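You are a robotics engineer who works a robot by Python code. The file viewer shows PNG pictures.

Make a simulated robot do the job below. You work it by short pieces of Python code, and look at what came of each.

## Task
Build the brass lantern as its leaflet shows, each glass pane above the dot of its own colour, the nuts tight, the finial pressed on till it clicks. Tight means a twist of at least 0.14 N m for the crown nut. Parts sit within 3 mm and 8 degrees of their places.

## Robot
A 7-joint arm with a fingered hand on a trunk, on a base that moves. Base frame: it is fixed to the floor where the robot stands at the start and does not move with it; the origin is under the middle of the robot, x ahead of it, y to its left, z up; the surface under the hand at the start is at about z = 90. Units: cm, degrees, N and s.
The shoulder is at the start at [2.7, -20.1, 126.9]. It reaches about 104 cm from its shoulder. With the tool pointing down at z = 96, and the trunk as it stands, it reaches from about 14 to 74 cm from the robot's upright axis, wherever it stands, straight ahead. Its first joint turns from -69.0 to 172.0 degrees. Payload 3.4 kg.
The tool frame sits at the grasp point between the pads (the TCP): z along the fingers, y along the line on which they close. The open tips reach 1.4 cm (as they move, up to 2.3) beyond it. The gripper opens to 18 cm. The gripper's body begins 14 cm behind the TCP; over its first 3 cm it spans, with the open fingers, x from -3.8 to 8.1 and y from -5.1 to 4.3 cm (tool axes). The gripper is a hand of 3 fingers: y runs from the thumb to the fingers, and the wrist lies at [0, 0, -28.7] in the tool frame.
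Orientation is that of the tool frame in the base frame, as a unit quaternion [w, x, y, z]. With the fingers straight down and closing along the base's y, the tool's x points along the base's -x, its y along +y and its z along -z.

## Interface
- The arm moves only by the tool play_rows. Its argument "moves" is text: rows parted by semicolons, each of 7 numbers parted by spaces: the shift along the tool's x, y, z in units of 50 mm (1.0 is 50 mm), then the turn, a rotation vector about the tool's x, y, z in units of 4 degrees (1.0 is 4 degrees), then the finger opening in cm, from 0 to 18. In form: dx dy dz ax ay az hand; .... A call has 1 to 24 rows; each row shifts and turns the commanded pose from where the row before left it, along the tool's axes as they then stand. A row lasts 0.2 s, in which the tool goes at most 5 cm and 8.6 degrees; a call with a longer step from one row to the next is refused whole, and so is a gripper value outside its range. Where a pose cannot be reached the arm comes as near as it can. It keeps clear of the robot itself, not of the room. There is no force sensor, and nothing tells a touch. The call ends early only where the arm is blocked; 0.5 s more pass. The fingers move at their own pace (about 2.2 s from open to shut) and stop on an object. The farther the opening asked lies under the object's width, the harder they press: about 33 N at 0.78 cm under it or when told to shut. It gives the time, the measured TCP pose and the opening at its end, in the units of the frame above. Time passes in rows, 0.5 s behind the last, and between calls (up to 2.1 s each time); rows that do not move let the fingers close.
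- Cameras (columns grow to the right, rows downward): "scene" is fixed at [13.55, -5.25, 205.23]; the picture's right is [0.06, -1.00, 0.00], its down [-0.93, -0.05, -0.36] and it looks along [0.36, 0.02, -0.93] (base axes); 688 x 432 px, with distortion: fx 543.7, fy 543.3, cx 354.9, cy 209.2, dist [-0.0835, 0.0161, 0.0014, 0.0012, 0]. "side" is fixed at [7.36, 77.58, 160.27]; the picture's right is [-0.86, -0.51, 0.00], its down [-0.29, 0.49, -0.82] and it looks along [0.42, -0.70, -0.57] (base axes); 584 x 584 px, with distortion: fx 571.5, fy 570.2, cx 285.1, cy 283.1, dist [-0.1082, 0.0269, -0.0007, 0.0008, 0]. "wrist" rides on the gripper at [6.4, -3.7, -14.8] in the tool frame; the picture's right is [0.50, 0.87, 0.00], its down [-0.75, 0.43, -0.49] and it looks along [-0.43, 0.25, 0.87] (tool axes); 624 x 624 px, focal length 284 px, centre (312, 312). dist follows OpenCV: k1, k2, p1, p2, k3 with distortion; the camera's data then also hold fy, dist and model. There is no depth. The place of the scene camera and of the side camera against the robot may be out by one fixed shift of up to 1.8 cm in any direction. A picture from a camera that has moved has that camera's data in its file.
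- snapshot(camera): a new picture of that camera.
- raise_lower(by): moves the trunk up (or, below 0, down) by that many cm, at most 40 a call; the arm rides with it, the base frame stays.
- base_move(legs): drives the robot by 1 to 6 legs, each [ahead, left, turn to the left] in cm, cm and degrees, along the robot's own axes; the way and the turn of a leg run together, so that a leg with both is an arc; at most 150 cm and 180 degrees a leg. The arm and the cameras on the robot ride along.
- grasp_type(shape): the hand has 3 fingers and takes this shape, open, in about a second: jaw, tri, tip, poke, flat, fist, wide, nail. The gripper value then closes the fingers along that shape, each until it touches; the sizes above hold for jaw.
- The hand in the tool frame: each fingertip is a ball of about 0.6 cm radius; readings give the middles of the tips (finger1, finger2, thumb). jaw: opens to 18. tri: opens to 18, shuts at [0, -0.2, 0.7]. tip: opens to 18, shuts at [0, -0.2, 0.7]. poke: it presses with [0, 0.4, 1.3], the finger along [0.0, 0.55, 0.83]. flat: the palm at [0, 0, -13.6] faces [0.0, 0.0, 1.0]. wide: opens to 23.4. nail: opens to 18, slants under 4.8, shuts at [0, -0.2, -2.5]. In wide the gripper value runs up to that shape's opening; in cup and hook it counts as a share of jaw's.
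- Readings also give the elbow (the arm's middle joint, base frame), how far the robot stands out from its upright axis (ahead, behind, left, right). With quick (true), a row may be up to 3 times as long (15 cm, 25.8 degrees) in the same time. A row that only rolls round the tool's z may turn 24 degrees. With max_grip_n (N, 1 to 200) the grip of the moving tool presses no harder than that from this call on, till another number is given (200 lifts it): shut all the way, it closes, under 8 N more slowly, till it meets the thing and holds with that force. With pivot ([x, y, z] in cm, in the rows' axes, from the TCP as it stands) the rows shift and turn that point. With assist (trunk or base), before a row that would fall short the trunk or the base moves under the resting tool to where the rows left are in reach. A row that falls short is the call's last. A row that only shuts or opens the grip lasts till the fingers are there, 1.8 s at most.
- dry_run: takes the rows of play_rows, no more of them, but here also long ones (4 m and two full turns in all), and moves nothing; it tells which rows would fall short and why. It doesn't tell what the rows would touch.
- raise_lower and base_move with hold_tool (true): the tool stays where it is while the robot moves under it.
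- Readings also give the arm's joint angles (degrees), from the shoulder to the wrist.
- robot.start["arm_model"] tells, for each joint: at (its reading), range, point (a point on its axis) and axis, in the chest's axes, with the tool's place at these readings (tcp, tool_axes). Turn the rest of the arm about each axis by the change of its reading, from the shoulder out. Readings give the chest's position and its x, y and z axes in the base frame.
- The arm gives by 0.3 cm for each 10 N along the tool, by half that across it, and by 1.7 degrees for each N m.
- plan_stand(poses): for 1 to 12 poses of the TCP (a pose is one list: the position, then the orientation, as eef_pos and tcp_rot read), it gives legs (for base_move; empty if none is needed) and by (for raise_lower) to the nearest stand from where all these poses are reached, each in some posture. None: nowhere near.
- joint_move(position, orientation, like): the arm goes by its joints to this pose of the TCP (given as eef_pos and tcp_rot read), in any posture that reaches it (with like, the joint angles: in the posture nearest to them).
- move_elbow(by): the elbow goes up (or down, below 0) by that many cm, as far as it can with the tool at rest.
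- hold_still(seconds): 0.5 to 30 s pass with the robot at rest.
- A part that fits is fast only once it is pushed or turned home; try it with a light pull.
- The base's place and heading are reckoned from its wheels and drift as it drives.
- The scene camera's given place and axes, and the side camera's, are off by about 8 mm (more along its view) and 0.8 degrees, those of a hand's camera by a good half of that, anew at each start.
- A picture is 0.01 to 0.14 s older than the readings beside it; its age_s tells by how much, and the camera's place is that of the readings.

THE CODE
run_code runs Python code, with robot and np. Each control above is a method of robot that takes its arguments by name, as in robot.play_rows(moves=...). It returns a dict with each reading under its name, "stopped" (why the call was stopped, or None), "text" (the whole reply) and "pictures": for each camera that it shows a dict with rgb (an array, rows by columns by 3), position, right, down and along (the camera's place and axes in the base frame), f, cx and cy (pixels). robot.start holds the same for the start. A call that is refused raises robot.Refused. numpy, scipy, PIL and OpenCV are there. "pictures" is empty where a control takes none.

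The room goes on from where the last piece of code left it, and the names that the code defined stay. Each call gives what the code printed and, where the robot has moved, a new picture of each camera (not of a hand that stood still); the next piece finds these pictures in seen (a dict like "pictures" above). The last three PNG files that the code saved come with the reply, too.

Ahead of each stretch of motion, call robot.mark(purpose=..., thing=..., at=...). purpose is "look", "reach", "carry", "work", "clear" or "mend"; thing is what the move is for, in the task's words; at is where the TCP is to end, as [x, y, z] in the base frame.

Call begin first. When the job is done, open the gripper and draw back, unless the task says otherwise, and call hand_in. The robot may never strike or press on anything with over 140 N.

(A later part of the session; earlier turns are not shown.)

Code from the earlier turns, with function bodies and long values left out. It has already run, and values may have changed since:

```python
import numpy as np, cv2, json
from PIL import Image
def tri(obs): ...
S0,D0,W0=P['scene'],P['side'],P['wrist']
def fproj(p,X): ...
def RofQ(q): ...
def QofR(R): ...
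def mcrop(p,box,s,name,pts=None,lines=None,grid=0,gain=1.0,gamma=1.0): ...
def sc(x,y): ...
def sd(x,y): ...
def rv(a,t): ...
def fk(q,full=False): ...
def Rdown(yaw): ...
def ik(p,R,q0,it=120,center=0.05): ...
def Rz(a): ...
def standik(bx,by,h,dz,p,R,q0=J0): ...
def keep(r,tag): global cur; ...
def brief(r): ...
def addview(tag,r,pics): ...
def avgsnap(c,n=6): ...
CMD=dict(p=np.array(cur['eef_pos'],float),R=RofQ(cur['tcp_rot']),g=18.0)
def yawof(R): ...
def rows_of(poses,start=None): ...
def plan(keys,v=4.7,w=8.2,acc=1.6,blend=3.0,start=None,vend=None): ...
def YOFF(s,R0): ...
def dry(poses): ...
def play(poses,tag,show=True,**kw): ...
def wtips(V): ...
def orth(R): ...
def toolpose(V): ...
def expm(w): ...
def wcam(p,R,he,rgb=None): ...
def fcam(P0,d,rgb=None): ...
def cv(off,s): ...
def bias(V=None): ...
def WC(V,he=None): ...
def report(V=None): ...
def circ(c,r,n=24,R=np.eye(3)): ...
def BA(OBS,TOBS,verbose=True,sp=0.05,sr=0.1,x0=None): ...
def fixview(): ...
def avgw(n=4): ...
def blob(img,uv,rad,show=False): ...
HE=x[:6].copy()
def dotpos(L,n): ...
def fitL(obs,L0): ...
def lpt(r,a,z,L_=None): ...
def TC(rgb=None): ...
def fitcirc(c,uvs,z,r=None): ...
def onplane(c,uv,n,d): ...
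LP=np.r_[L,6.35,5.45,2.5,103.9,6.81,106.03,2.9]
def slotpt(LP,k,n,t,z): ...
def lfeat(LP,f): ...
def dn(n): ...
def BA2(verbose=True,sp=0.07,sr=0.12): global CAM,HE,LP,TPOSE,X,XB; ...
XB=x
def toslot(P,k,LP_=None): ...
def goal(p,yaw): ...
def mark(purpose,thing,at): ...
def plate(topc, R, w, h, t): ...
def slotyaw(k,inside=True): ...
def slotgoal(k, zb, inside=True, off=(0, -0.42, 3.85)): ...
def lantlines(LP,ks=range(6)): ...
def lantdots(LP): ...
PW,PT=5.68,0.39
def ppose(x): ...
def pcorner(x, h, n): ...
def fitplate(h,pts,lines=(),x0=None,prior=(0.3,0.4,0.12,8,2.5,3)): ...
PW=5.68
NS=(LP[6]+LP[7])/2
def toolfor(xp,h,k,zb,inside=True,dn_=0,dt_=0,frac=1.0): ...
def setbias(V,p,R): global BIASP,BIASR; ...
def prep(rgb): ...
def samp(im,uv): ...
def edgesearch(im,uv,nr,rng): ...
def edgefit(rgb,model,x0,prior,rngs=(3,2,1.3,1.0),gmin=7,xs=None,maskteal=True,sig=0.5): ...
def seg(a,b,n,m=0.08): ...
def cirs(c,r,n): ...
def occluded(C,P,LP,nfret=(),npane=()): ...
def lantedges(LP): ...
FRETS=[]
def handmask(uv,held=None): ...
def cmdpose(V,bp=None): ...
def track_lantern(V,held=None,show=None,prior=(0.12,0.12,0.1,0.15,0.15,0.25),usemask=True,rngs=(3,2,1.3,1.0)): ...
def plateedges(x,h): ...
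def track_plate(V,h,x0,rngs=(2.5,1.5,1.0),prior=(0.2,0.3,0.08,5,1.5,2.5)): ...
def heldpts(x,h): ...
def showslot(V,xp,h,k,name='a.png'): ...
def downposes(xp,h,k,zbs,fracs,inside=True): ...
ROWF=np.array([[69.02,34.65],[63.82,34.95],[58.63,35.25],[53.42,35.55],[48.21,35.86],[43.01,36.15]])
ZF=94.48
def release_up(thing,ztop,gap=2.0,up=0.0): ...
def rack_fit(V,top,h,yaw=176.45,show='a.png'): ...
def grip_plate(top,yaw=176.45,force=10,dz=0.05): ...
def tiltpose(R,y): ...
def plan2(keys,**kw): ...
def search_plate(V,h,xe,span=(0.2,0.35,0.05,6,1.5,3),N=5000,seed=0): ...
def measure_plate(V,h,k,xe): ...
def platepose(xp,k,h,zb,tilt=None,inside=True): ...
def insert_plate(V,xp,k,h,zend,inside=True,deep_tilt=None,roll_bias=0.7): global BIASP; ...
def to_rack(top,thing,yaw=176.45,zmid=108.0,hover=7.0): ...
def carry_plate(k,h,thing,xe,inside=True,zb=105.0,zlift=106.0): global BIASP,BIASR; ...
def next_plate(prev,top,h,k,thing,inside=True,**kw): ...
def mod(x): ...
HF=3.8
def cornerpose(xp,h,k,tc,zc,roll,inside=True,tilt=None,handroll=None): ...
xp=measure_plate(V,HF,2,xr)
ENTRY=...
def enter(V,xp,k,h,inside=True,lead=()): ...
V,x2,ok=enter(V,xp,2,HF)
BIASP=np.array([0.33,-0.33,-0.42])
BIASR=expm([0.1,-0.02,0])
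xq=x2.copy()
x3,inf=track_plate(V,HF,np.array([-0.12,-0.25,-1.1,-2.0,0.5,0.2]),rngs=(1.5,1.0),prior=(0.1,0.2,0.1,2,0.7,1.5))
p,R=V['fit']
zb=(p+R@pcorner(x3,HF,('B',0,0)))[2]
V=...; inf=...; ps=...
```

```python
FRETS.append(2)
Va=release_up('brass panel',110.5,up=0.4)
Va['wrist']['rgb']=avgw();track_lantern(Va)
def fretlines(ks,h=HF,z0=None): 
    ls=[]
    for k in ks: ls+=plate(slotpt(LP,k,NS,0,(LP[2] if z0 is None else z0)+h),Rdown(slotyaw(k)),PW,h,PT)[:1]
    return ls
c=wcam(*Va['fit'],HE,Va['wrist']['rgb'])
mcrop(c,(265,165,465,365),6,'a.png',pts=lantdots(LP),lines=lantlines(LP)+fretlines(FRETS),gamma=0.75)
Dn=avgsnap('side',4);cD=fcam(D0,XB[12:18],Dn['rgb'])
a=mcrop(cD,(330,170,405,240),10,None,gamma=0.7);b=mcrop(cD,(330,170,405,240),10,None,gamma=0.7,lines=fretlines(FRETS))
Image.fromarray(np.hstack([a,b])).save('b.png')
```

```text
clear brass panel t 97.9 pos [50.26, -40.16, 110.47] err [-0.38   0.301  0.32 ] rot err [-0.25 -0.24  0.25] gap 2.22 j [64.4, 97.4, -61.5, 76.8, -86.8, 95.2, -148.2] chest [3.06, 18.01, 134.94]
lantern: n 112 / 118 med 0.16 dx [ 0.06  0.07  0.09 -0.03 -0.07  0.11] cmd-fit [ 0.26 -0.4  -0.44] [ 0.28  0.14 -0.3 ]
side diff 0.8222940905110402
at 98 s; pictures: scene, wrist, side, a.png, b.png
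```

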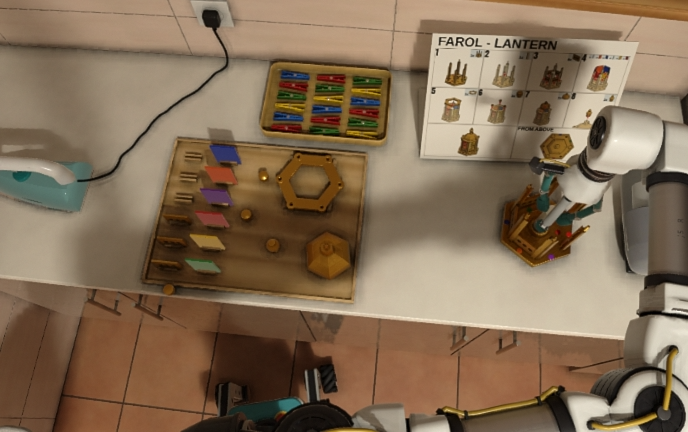

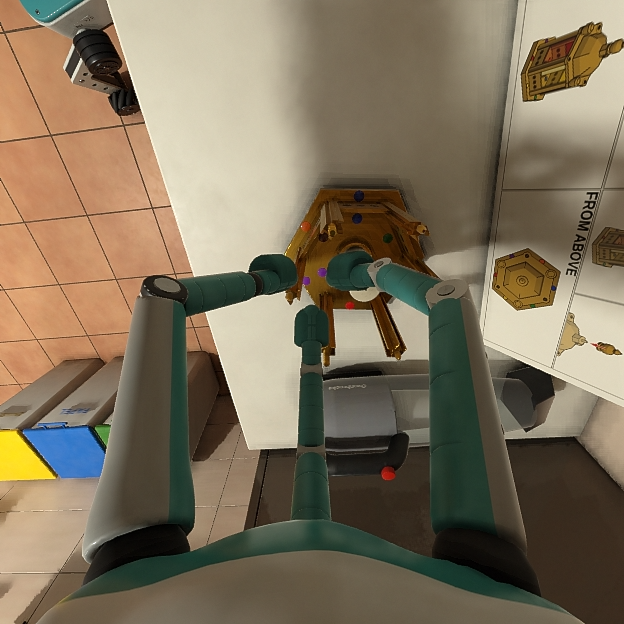

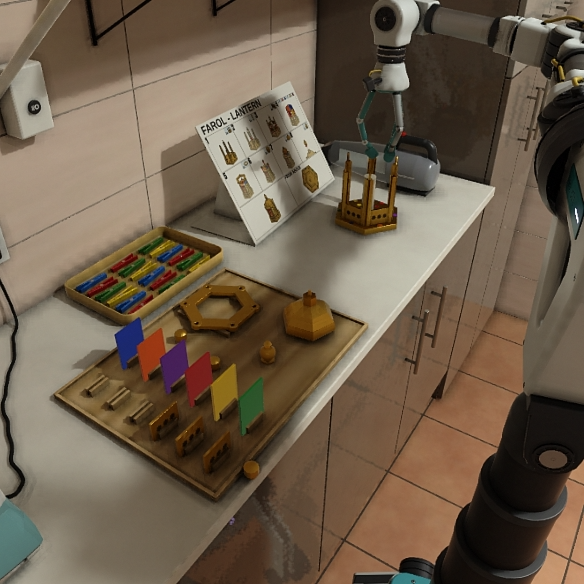

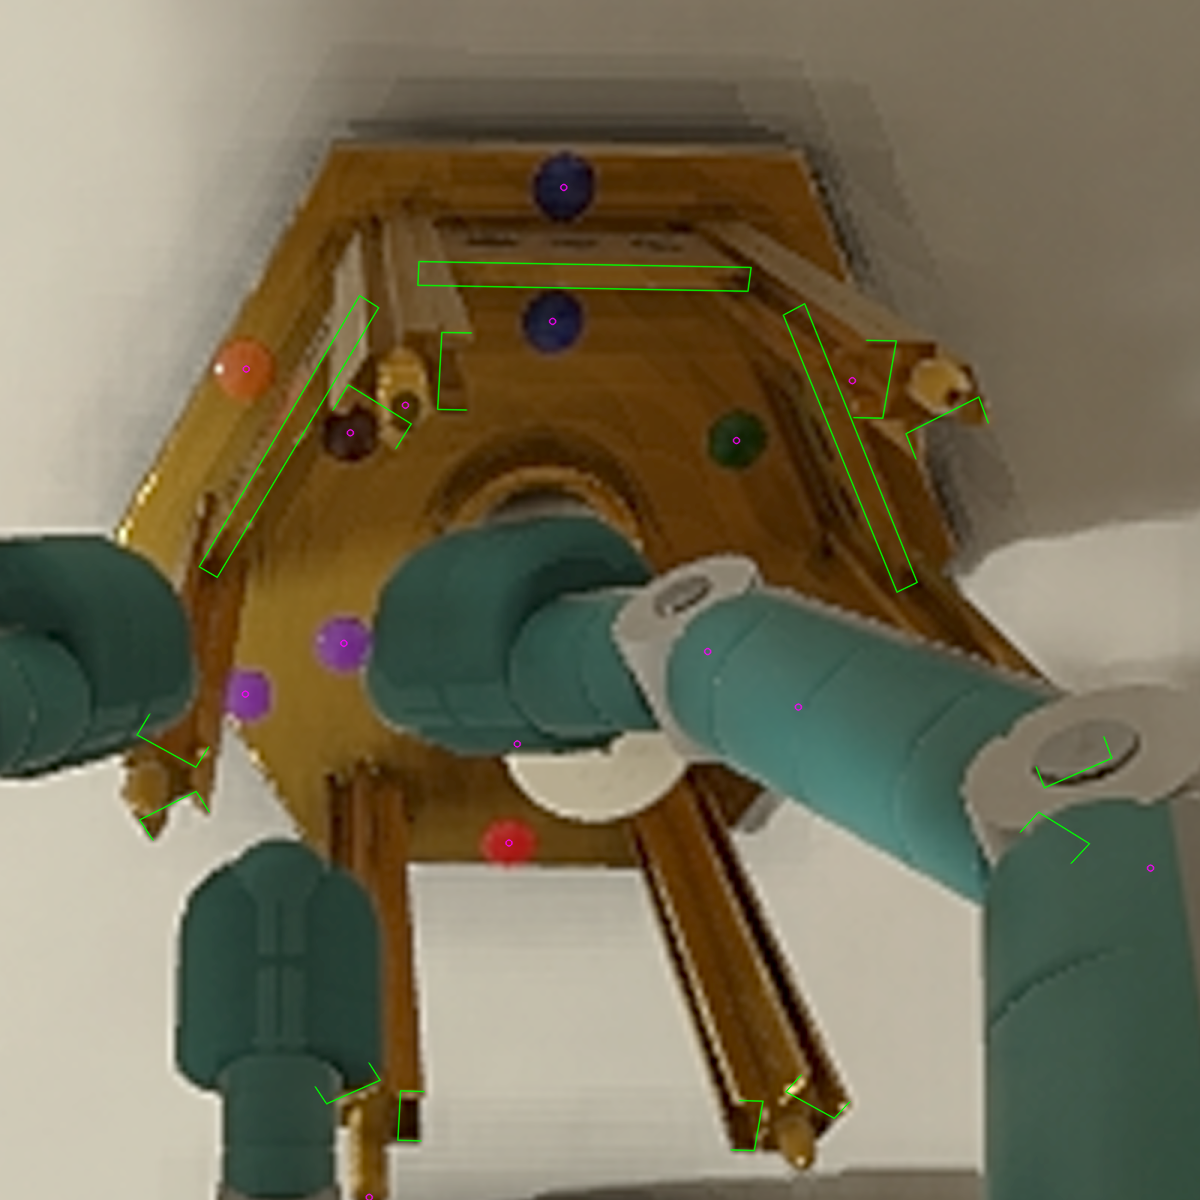

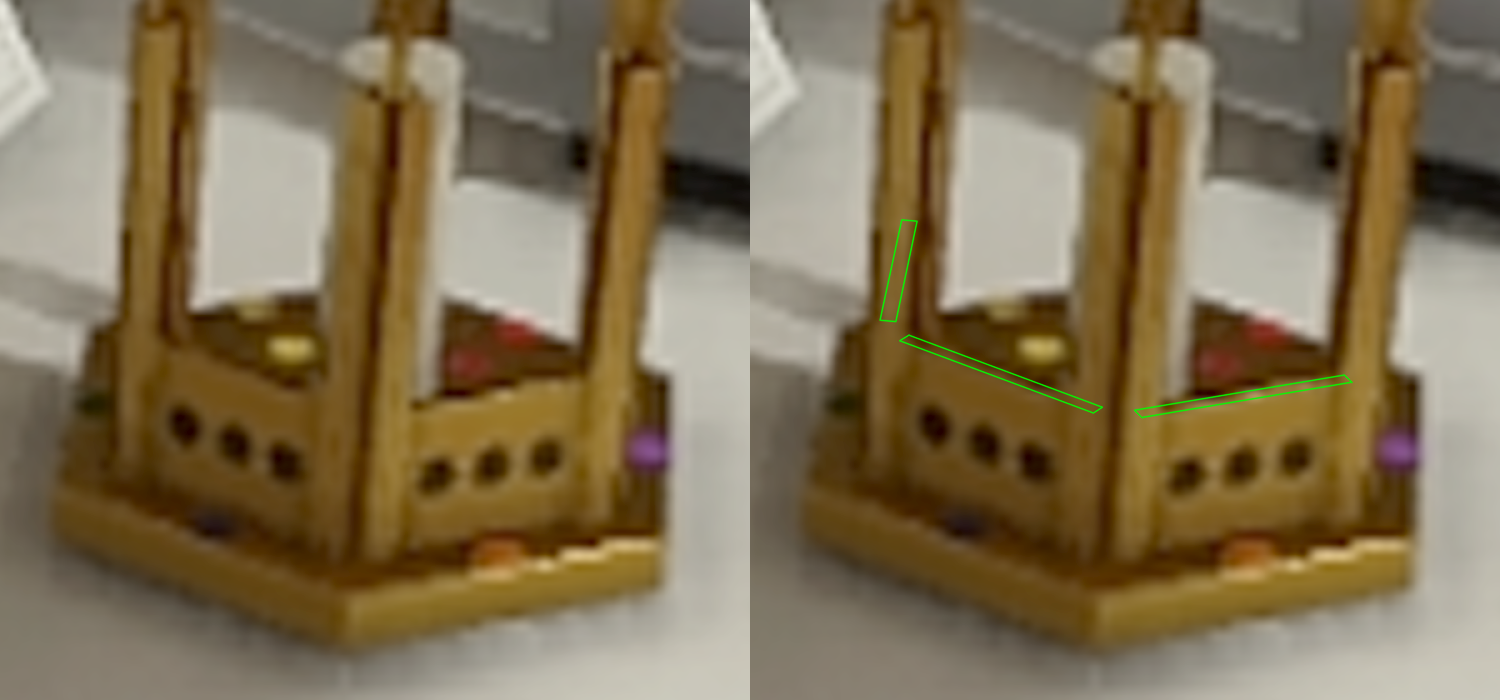

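```python
LP[:2]+=[-0.06,-0.09]   # the lantern gave by about 1 mm
BL_=np.array([0.35,-0.30,-0.37])
XEXP=np.array([-0.04,-0.2,-0.06,0.7,0.8,0.3])
def carry_plate(k,h,thing,xe,inside=True,zlift=106.0):
    global BIASP,BIASR
    BIASP=BL_.copy();BIASR=np.eye(3)
    p,R,_=cornerpose(xe,h,k,2.9,105.15,4.0,inside);y=slotyaw(k,inside)
    mark('carry',thing,slotgoal(k,LP[2]+(0 if h<5 else HF),inside,(0,-0.2,h-0.1))[0])
    P0=CMD['p'].copy();y0=CMD['yaw']
    hi=107.3+h+0.6
    d=p[:2]-P0[:2];Lt=np.linalg.norm(d);d/=Lt
    lift=[(P0+[0,0,2.2],y0,None,0.0,1.5),(np.r_[P0[:2],zlift],y0,None,0.0)]
    rest=[(np.r_[p[:2]-d*17,hi+0.8],y0+(y-y0)*(Lt-17)/Lt,None,0.0),(np.r_[p[:2],hi+0.4],y,R,0.0),(p,y,R,0.0,2.0)]
    kw=dict(blend=2.0,v=4.85,w=8.45,acc=1.9)
    ps=plan2(lift+rest,**kw)
    r=dry(ps)
    if 'every row is in reach' not in r['text']: raise RuntimeError('reach')
    if len(ps)>24:
        play(plan2(lift,**kw),'lift',show=False);ps=plan2(rest,**kw)
    V=play(ps,'over slot %d'%k);V['wrist']['rgb']=avgw()
    return V,measure_plate(V,h,k,xe)
def fetch(top,h,k,thing,inside=True,**kw):
    Vb=to_rack(top,thing,**kw)
    t2=rack_fit(Vb,top,h,show='c.png');print(t2)
    if np.linalg.norm(t2-top)>0.35: raise RuntimeError('rack fit')
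    grip_plate((t2+top)/2)
    if not 0.2<cur['finger_gap']<0.75: raise RuntimeError('grip')
    return carry_plate(k,h,thing,XEXP,inside,zlift=106.0 if h<5 else 109.5)
V,xp=fetch(np.r_[ROWF[3],ZF],HF,3,'brass panel')
```

```text
20 rows; dry: every row is in reach
fingertips at the last pose, as now bent (base frame): [[52.1, 34.1, 100.6], [52.3, 37.0, 100.7], [54.8, 35.4, 100.7]]
pre brass panel t 103.2 pos [53.27, 35.41, 101.38] err [-0.121  0.138  0.17 ] rot err [-0.   -0.   -0.25] gap 3.23 j [78.0, 14.7, -79.0, 79.4, -103.2, 95.4, 78.1] chest [3.32, 18.76, 135.16]
rack: n 40 med 0.15 shift (tool) [-0.14  0.02 -0.   -0.   -0.   -0.02]
[53.41  35.693 94.483]
grip t 106.4 pos [53.21, 35.69, 94.45] err [-0.176  0.346  0.189] rot err [-0.   -0.   -0.25] gap 0.42 j [73.1, 14.2, -81.9, 77.0, -107.1, 89.9, 76.8] chest [3.33, 18.77, 135.16]
tips [[0.58, 0.3, 0.6], [-0.37, 0.27, 0.75], [-0.03, -0.93, 0.69]]
26 rows; dry: every row is in reach
fingertips at the last pose, as now bent (base frame): [[49.2, -45.5, 108.0], [49.5, -46.4, 107.9], [48.3, -46.4, 108.0]]
over slot 3 t 114.0 pos [49.08, -46.08, 108.61] err [-0.405  0.276  0.293] rot err [-0.06  0.14  0.04] gap 0.36 j [67.9, 98.9, -69.0, 67.8, -83.8, 91.6, 140.9] chest [3.09, 17.91, 134.93]
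search 0.98 [ 0.02 -0.29  0.    1.63  0.92  0.7 ]
plate: n 63 / 66 med 0.13 [ 0.08 -0.26 -0.11  1.94 -0.46 -0.  ] +- [0.01 0.01 0.04 0.17 0.27 0.15]
lantern: n 119 / 119 med 0.24 dx [-0.19  0.03  0.07  0.06  0.06  0.1 ] cmd-fit [ 0.57 -0.33 -0.39] [-0.1  -0.15 -0.11]
('B', 1, 0) n 0.37 t -3.05 z 105.17
('B', -1, 0) n 0.33 t 2.62 z 104.88
('T', 1, 0) n 0.28 t -2.86 z 108.97
('T', -1, 0) n 0.24 t 2.81 z 108.68
at 114 s; pictures: scene, wrist, side, c.png, a.png, b.png
```

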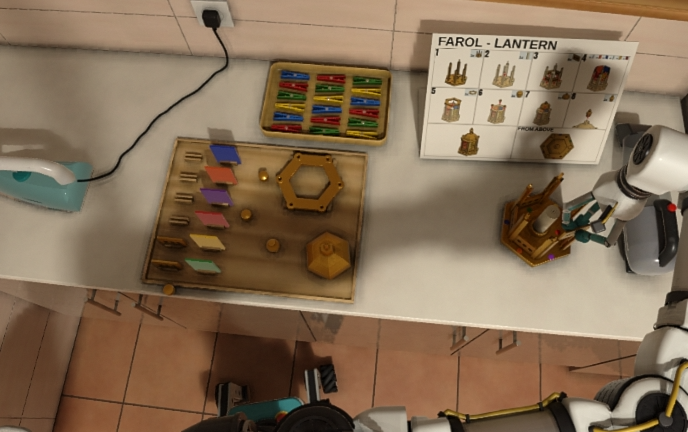

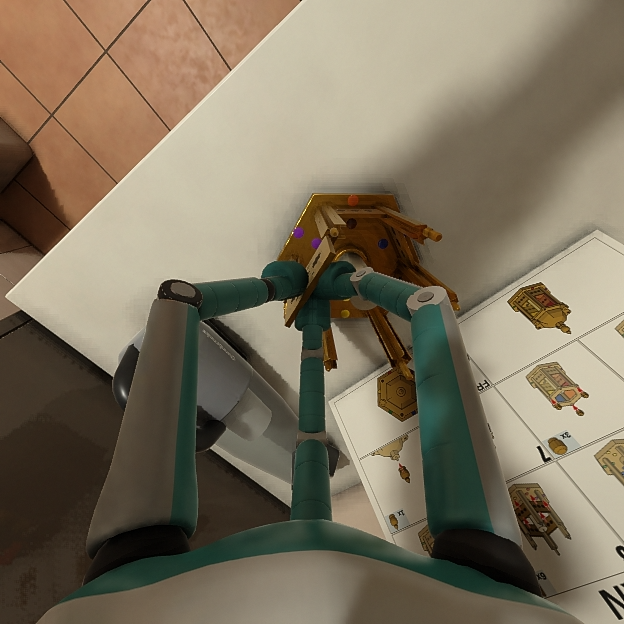

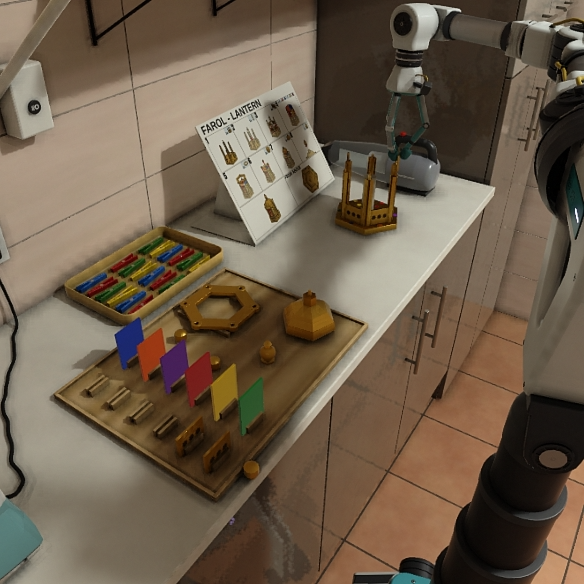

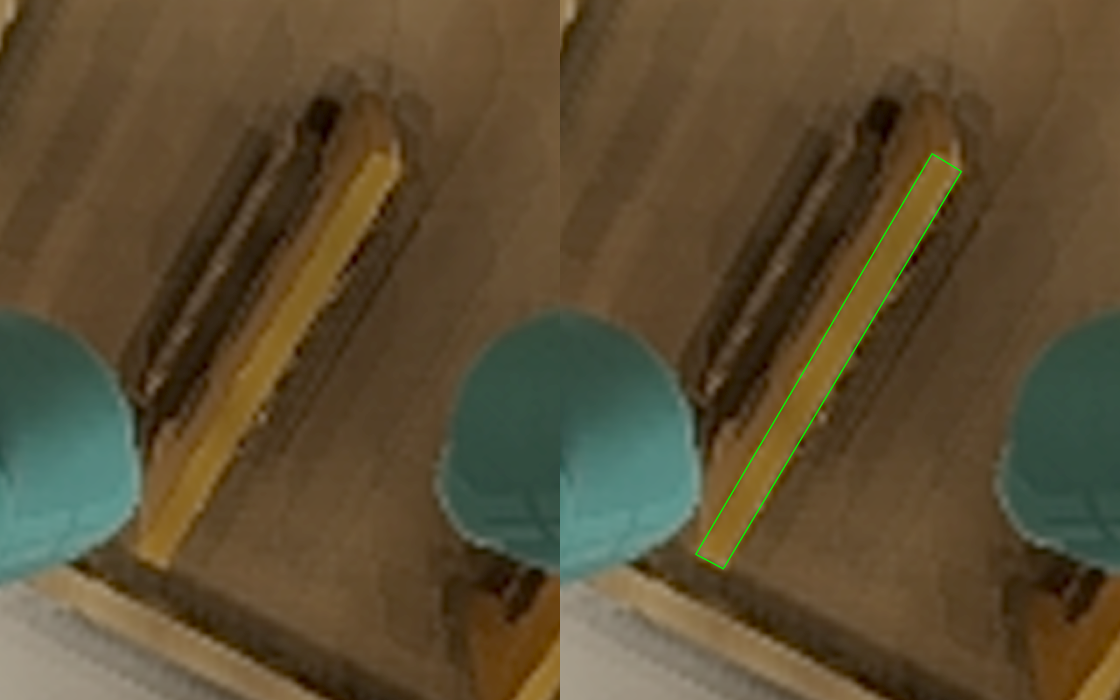

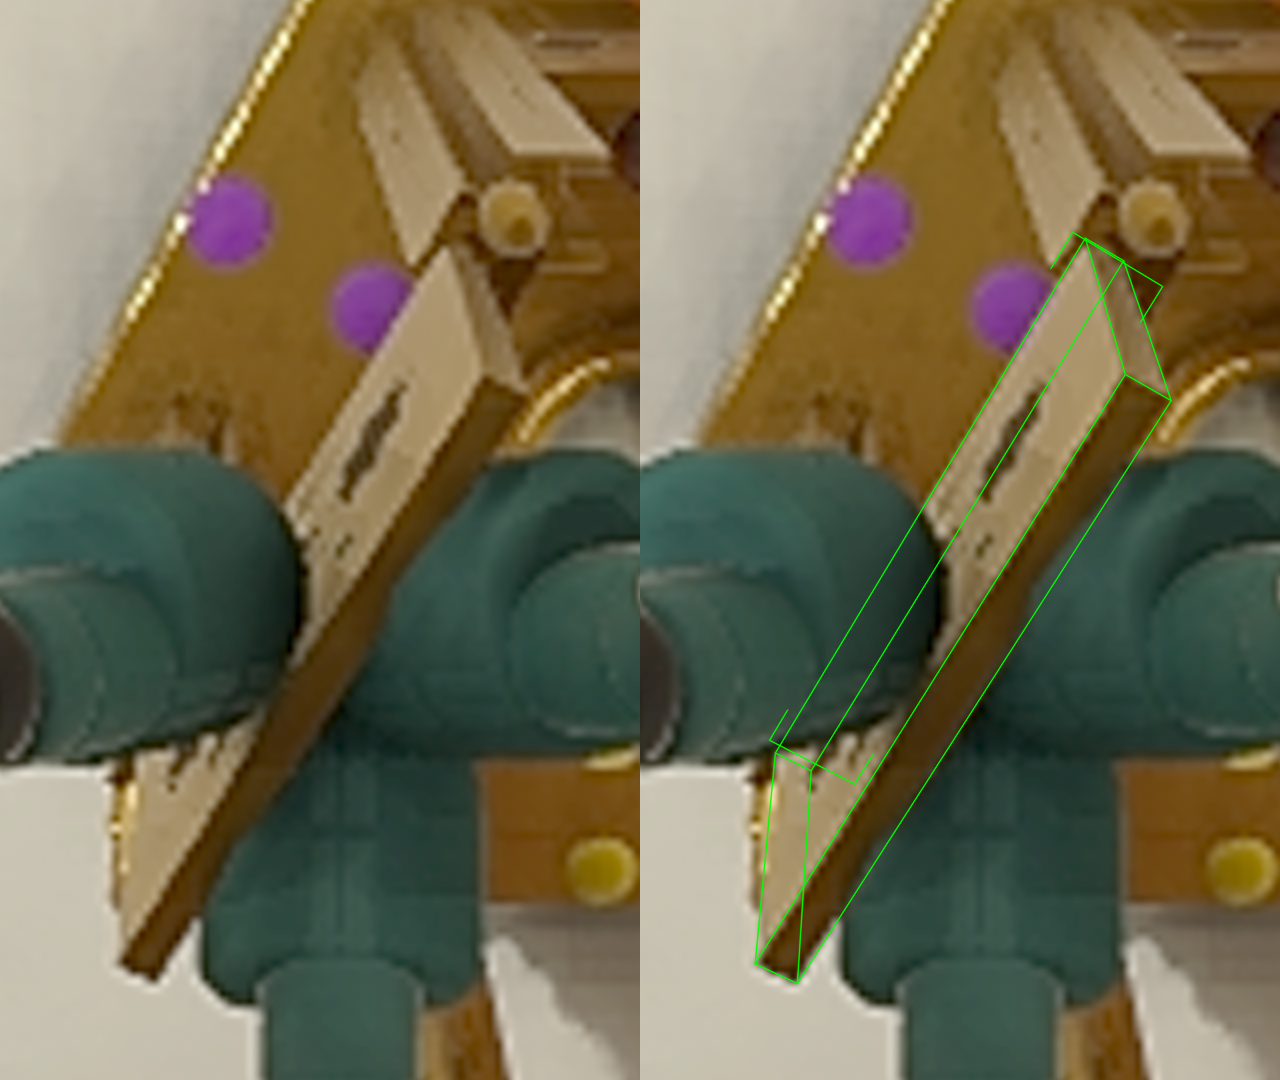

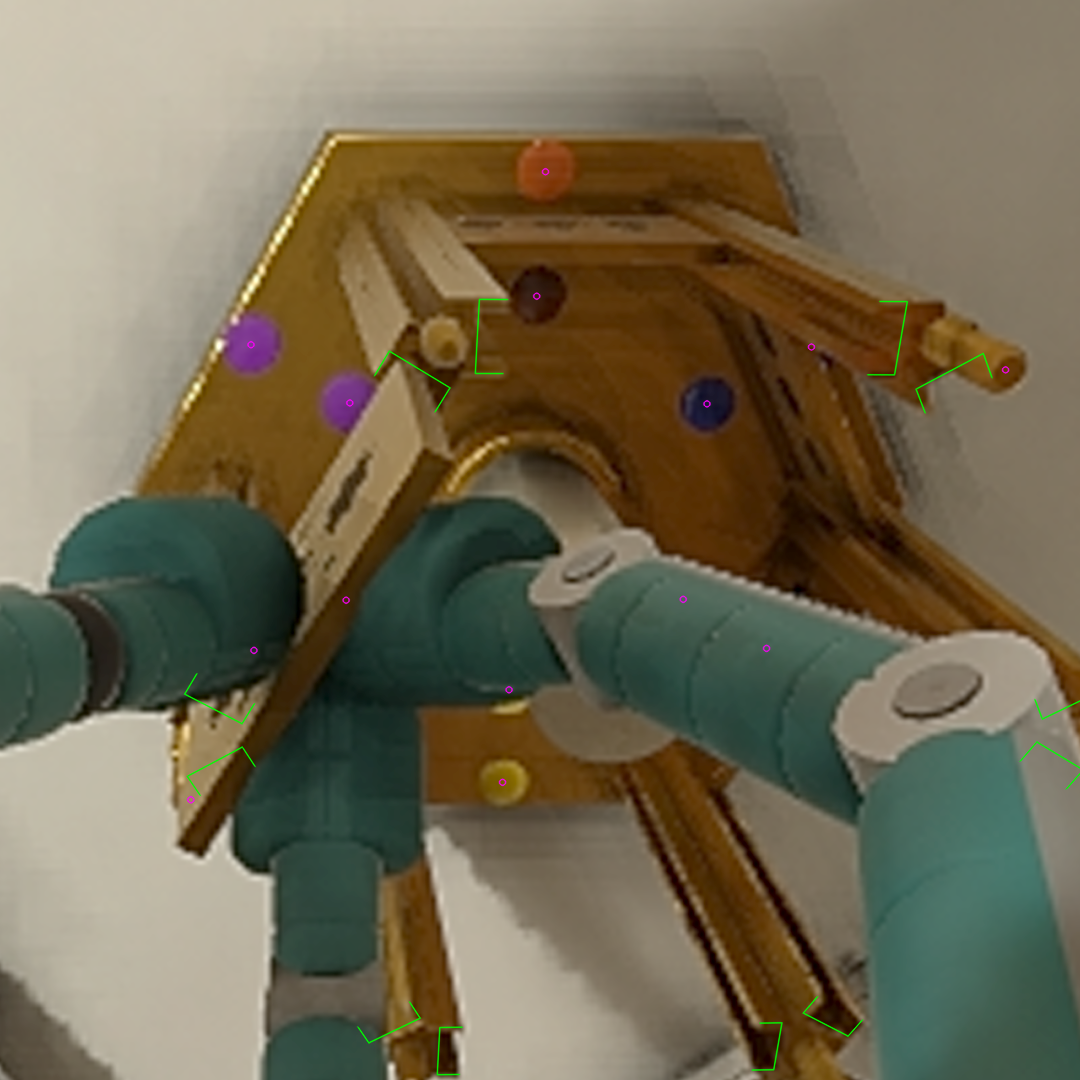

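```python
def descend(V2,x2,xp,k,h,zend,inside=True,deep_tilt=None):
    global BIASP
    p,R=V2['fit']
    BIASP=np.r_[(BIASP+V2['cmd']['p']-p)[:2]/2,BIASP[2]-0.04]
    xq=(x2+xp)/2
    zs=[101.7,101.0,100.2,99.3];z=zs[-1]
    while z-1.1>zend+1.0: z-=1.1;zs.append(z)
    zs+=[(z+zend+0.3)/2,zend+0.3,zend+0.05,zend-0.08]
    t0=xq[3];t1=t0 if deep_tilt is None else deep_tilt
    ps=[cornerpose(xq,h,k,2.86,z,0,inside,tilt=t0+(t1-t0)*np.clip((101.5-z)/3.0,0,1)) for z in zs]
    V3=play(ps,'down %d'%k);V3['wrist']['rgb']=avgw(2)
    x3,inf=track_plate(V3,h,x2+[0,0,0,(t1-t0)*0.7,0,0],rngs=(2,1.3,1.0));p,R,_=track_lantern(V3,heldpts(x3,h));showslot(V3,x3,h,k)
    print('tcp z',round(p[2],2),'press',round((V3['cmd']['p']-p)[2]-BIASP[2],2))
    return V3,x3
def put(V,xp,k,h,zend,inside=True,deep_tilt=None):
    mark('work','brass panel' if h<5 else 'glass pane',slotgoal(k,zend,inside,(0,-0.2,h-0.1))[0])
    V2,x2,ok=enter(V,xp,k,h,inside,lead=[(2.96,104.95,4),(2.96,104.8,4)])
    if ok: return descend(V2,x2,xp,k,h,zend,inside,deep_tilt)
    return V2,x2
V,x3=put(V,xp,3,HF,LP[2],deep_tilt=-2.0)
```

```text
enter 3 t 116.7 pos [49.28, -46.09, 105.63] err [-0.463  0.206  0.225] rot err [-0.01  0.01 -0.09] gap 0.36 j [69.0, 100.5, -74.6, 71.9, -83.6, 84.2, 143.4] chest [3.11, 17.97, 134.74]
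plate: n 62 / 66 med 0.12 [ 0.08 -0.27 -0.16  2.53  0.67 -0.23] +- [0.02 0.01 0.05 0.18 0.4  0.15]
lantern: n 112 / 113 med 0.24 dx [-0.13  0.04  0.05  0.07  0.03  0.04] cmd-fit [ 0.51 -0.3  -0.35] [-0.05 -0.02 -0.07]
entry ok 0.04
('B', 1, 0) n -0.00 t -2.85 z 102.16
('B', -1, 0) n -0.02 t 2.83 z 102.06
('T', 1, 0) n -0.03 t -2.78 z 105.96
('T', -1, 0) n -0.05 t 2.90 z 105.86
down 3 t 119.6 pos [49.37, -45.96, 95.45] err [-0.382  0.281  0.426] rot err [ 0.09 -0.44  0.03] gap 0.38 j [61.5, 95.4, -82.1, 68.2, -81.0, 72.7, 143.6] chest [3.11, 17.97, 134.85]
plate: n 49 / 66 med 0.18 [ 0.14 -0.29 -0.19 -0.32  1.17  0.56] +- [0.03 0.02 0.07 0.23 0.65 0.18]
lantern: n 63 / 68 med 0.20 dx [-0.09  0.04  0.15  0.    0.02  0.18] cmd-fit [ 0.41 -0.28 -0.57] [-0.03  0.33 -0.3 ]
('B', 1, 0) n -0.09 t -2.90 z 92.03
('B', -1, 0) n -0.04 t 2.78 z 91.95
('T', 1, 0) n -0.17 t -2.85 z 95.83
('T', -1, 0) n -0.12 t 2.83 z 95.75
tcp z 95.59 press -0.14
at 120 s; pictures: scene, wrist, side, a.png, b.png
```

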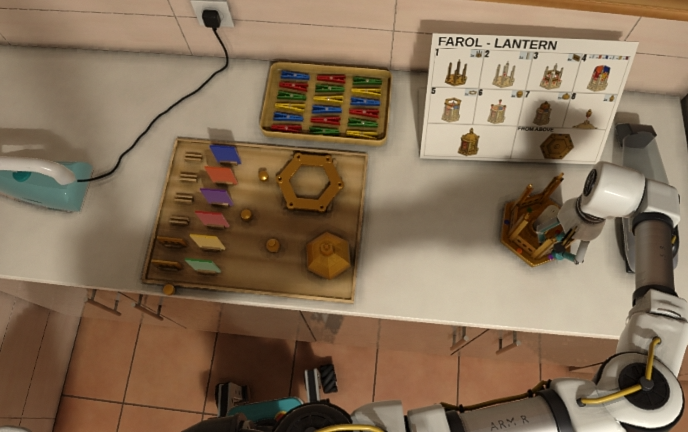

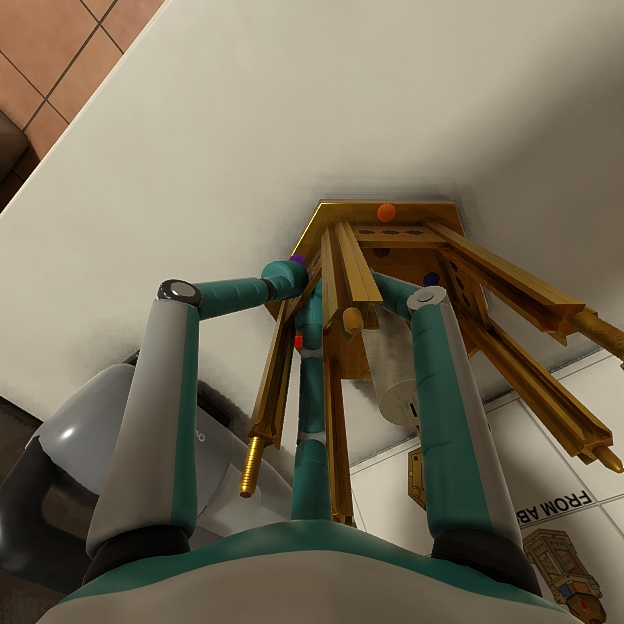

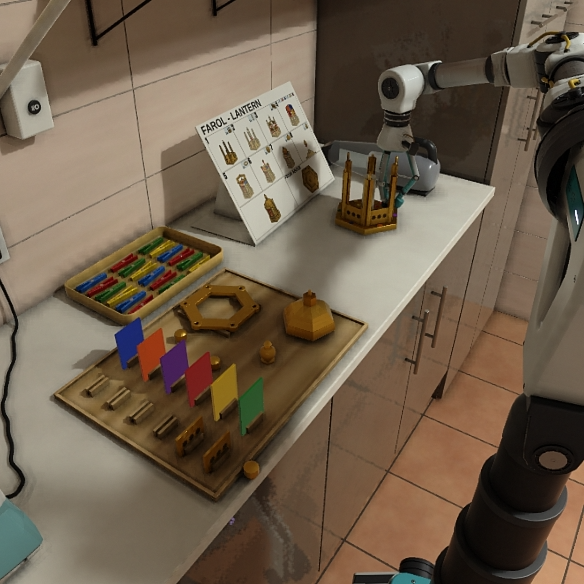

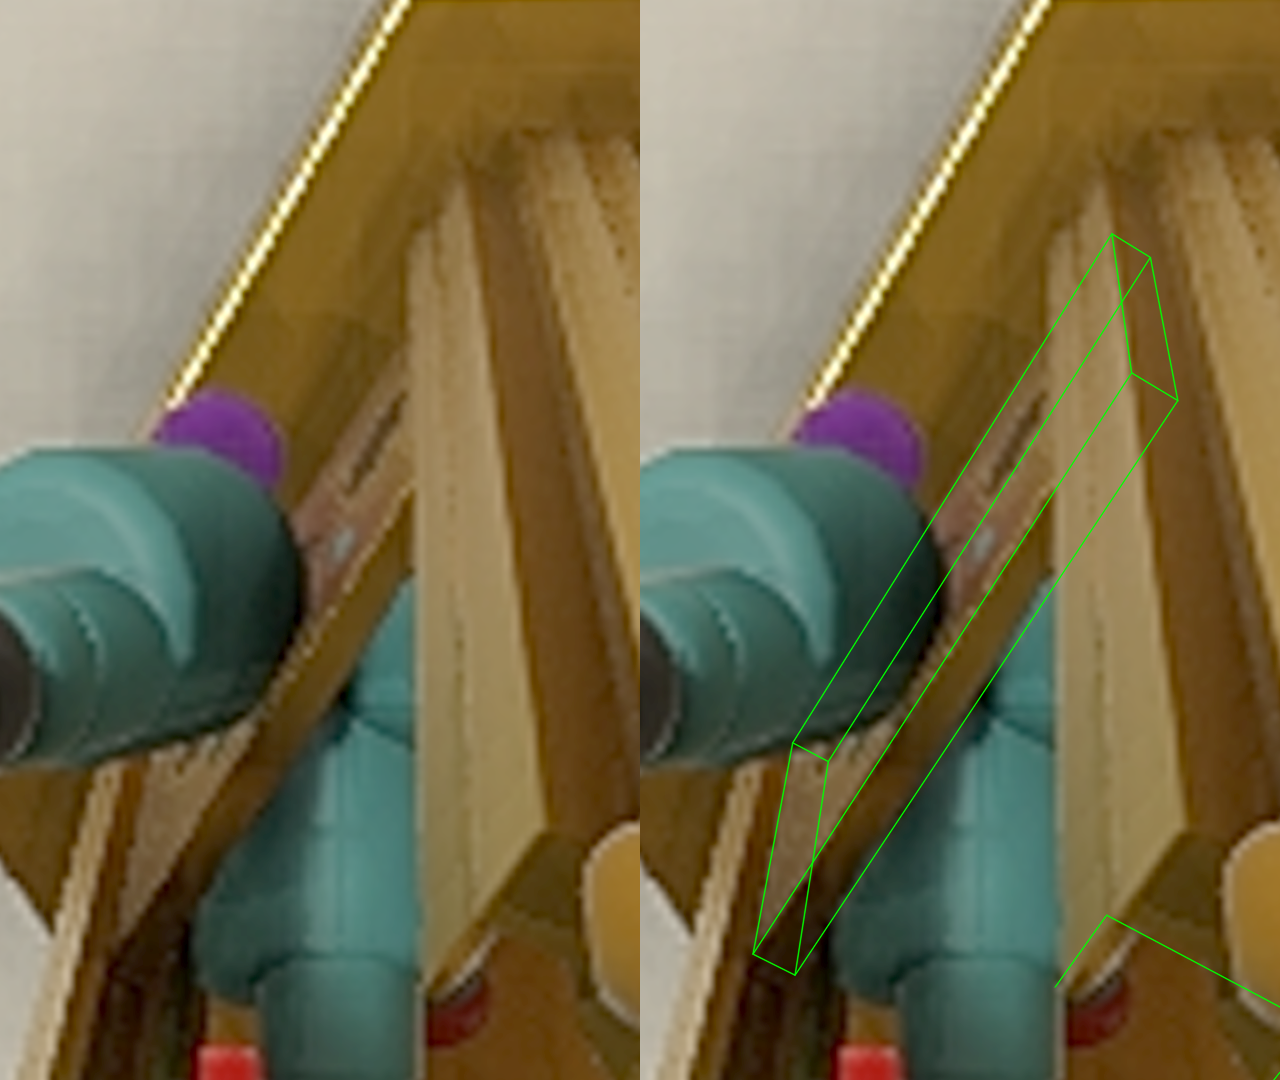

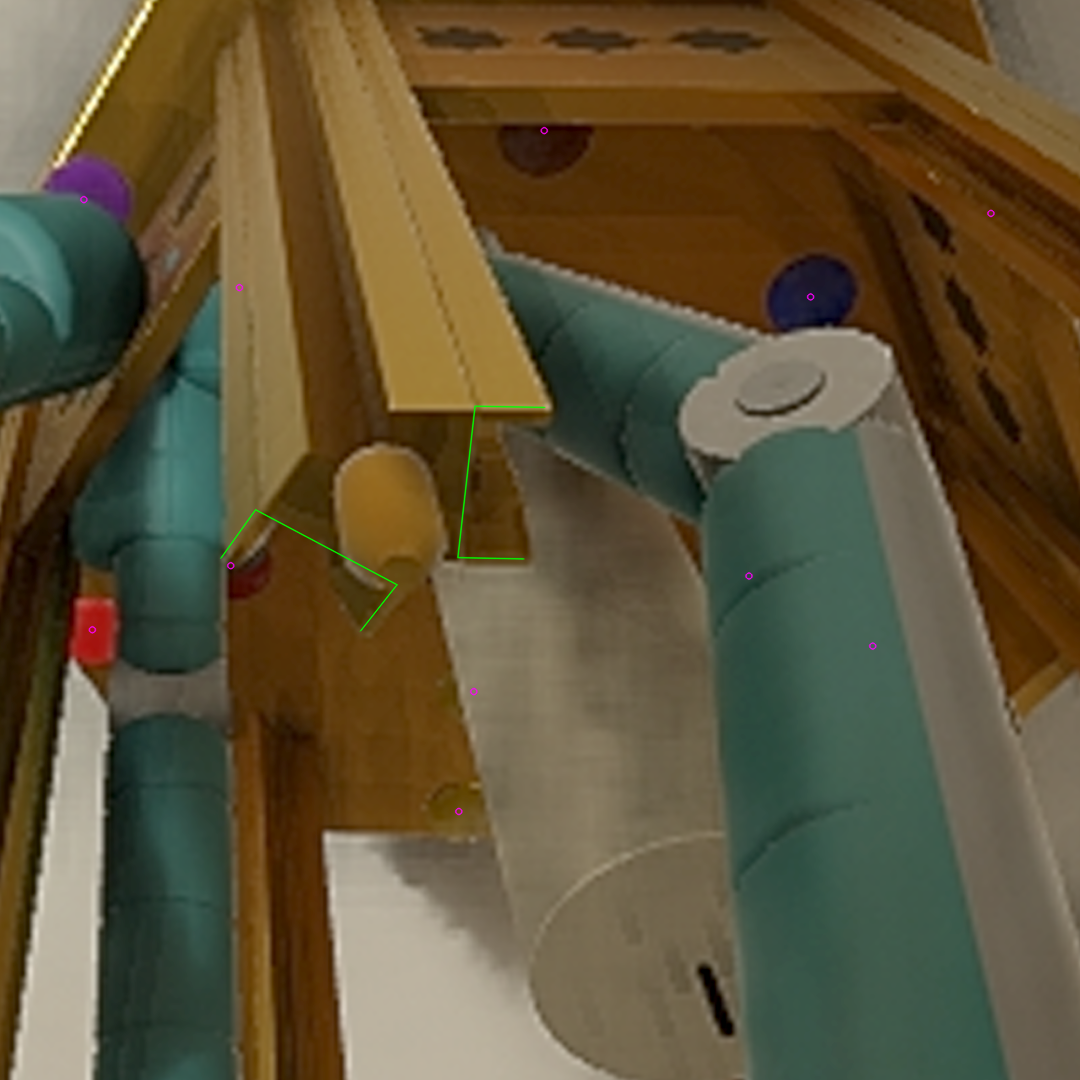

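```python
FRETS.append(3)
Va=release_up('brass panel',110.5,up=0.1);Va['wrist']['rgb']=avgw(2);track_lantern(Va)
BL_=np.array([0.43,-0.30,-0.37])
V,xp=fetch(np.r_[ROWF[4],ZF],HF,4,'brass panel')
```

```text
clear brass panel t 122.7 pos [49.36, -45.91, 110.3] err [-0.392  0.331  0.17 ] rot err [ 0.19 -0.09  0.03] gap 2.1 j [66.8, 98.0, -63.6, 70.0, -89.6, 95.3, 144.4] chest [3.04, 18.04, 134.91]
lantern: n 113 / 121 med 0.19 dx [-0.08 -0.01  0.1   0.02 -0.02  0.09] cmd-fit [ 0.43 -0.29 -0.36] [-0.15  0.08 -0.17]
21 rows; dry: every row is in reach
fingertips at the last pose, as now bent (base frame): [[47.1, 34.3, 100.7], [47.3, 37.3, 100.7], [49.7, 35.7, 100.7]]
pre brass panel t 128.3 pos [47.96, 35.72, 101.29] err [-0.221  0.138  0.08 ] rot err [ 0.17  0.16 -0.16] gap 3.25 j [79.8, 15.2, -83.3, 87.9, -100.3, 93.5, 86.9] chest [3.3, 18.68, 135.14]
rack: n 37 med 0.16 shift (tool) [-0.09 -0.04 -0.01 -0.   -0.   -0.03]
[48.258 35.946 94.485]
grip t 131.2 pos [48.06, 35.72, 94.38] err [-0.145  0.095  0.118] rot err [ 0.17  0.16 -0.25] gap 0.14 j [74.8, 14.9, -86.5, 85.4, -104.9, 88.2, 85.4] chest [3.32, 18.69, 135.14]
tips [[0.55, 0.47, 0.69], [-0.44, 0.41, 0.71], [-0.06, -0.8, 0.77]]
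Traceback (most recent call last):
  File "code58", line 5, in <module>
    V,xp=fetch(np.r_[ROWF[4],ZF],HF,4,'brass panel')
         ~~~~~^^^^^^^^^^^^^^^^^^^^^^^^^^^^^^^^^^^^^^
  File "code56", line 28, in fetch
    if not 0.2<cur['finger_gap']<0.75: raise RuntimeError('grip')
                                       ^^^^^^^^^^^^^^^^^^^^^^^^^^
RuntimeError: grip
at 131 s; pictures: scene, wrist, side, c.png
```

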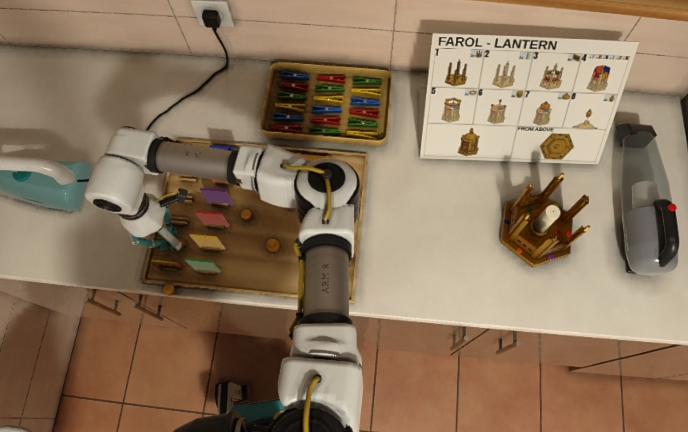

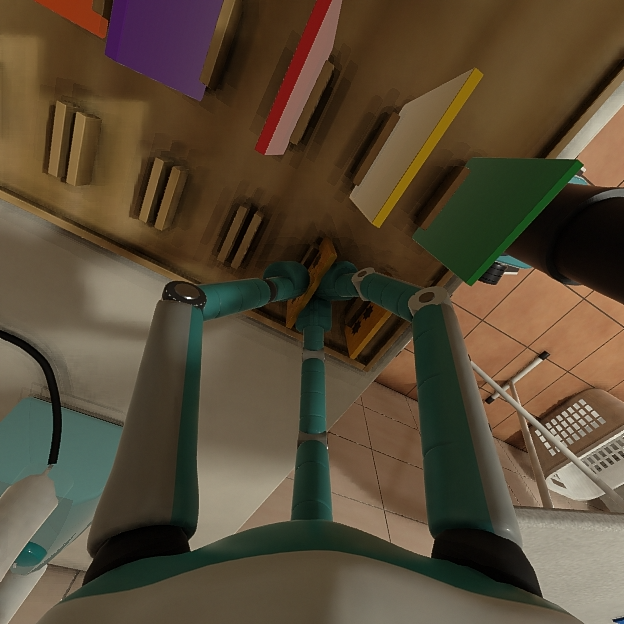

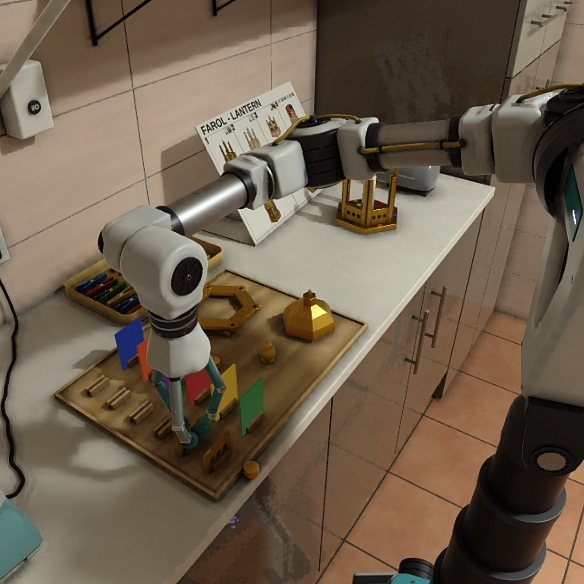

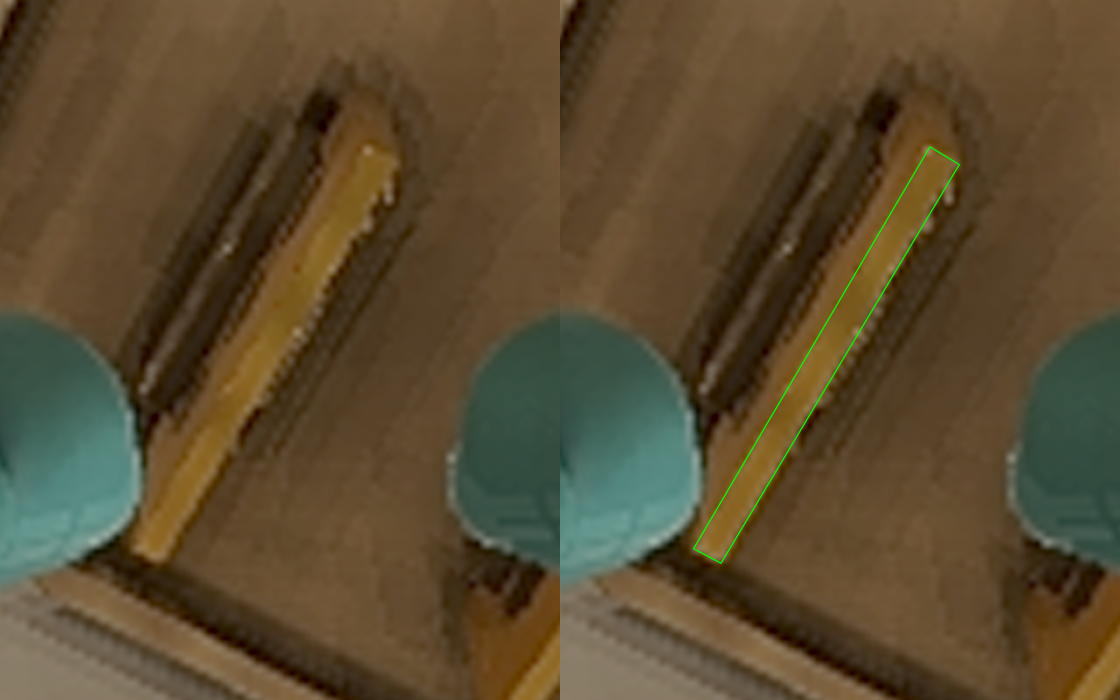

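```python
def fetch(top,h,k,thing,inside=True,**kw):
    Vb=to_rack(top,thing,**kw)
    t2=rack_fit(Vb,top,h,show='c.png');print(t2)
    if np.linalg.norm(t2-top)>0.35: raise RuntimeError('rack fit')
    Vg=grip_plate((t2+top)/2);t=Vg['tips']
    if not 0.95<(t[0,1]+t[1,1])/2-t[2,1]<1.6: raise RuntimeError('grip')
    return carry_plate(k,h,thing,XEXP,inside,zlift=106.0 if h<5 else 109.5)
V,xp=carry_plate(4,HF,'brass panel',XEXP)
```

```text
25 rows; dry: every row is in reach
fingertips at the last pose, as now bent (base frame): [[53.1, -49.2, 108.0], [54.0, -49.3, 107.9], [53.4, -50.4, 108.0]]
over slot 4 t 138.8 pos [53.59, -49.64, 108.64] err [-0.424  0.25   0.323] rot err [-0.41  0.12 -0.  ] gap 0.17 j [70.7, 87.1, -62.4, 50.4, -96.8, 98.6, 74.1] chest [3.12, 17.94, 135.16]
search 0.97 [-0.01 -0.2  -0.02 -0.81  1.75 -0.94]
plate: n 63 / 66 med 0.15 [-0.01 -0.2  -0.13 -0.19  1.25 -0.72] +- [0.02 0.01 0.04 0.17 0.3  0.13]
lantern: n 98 / 98 med 0.14 dx [-0.09  0.    0.05  0.03  0.03  0.18] cmd-fit [ 0.52 -0.3  -0.39] [ 0.29 -0.15 -0.1 ]
('B', 1, 0) n 0.04 t -3.05 z 105.27
('B', -1, 0) n -0.07 t 2.61 z 104.82
('T', 1, 0) n 0.08 t -2.75 z 109.06
('T', -1, 0) n -0.03 t 2.91 z 108.61
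at 139 s; pictures: scene, wrist, side, a.png, b.png
```

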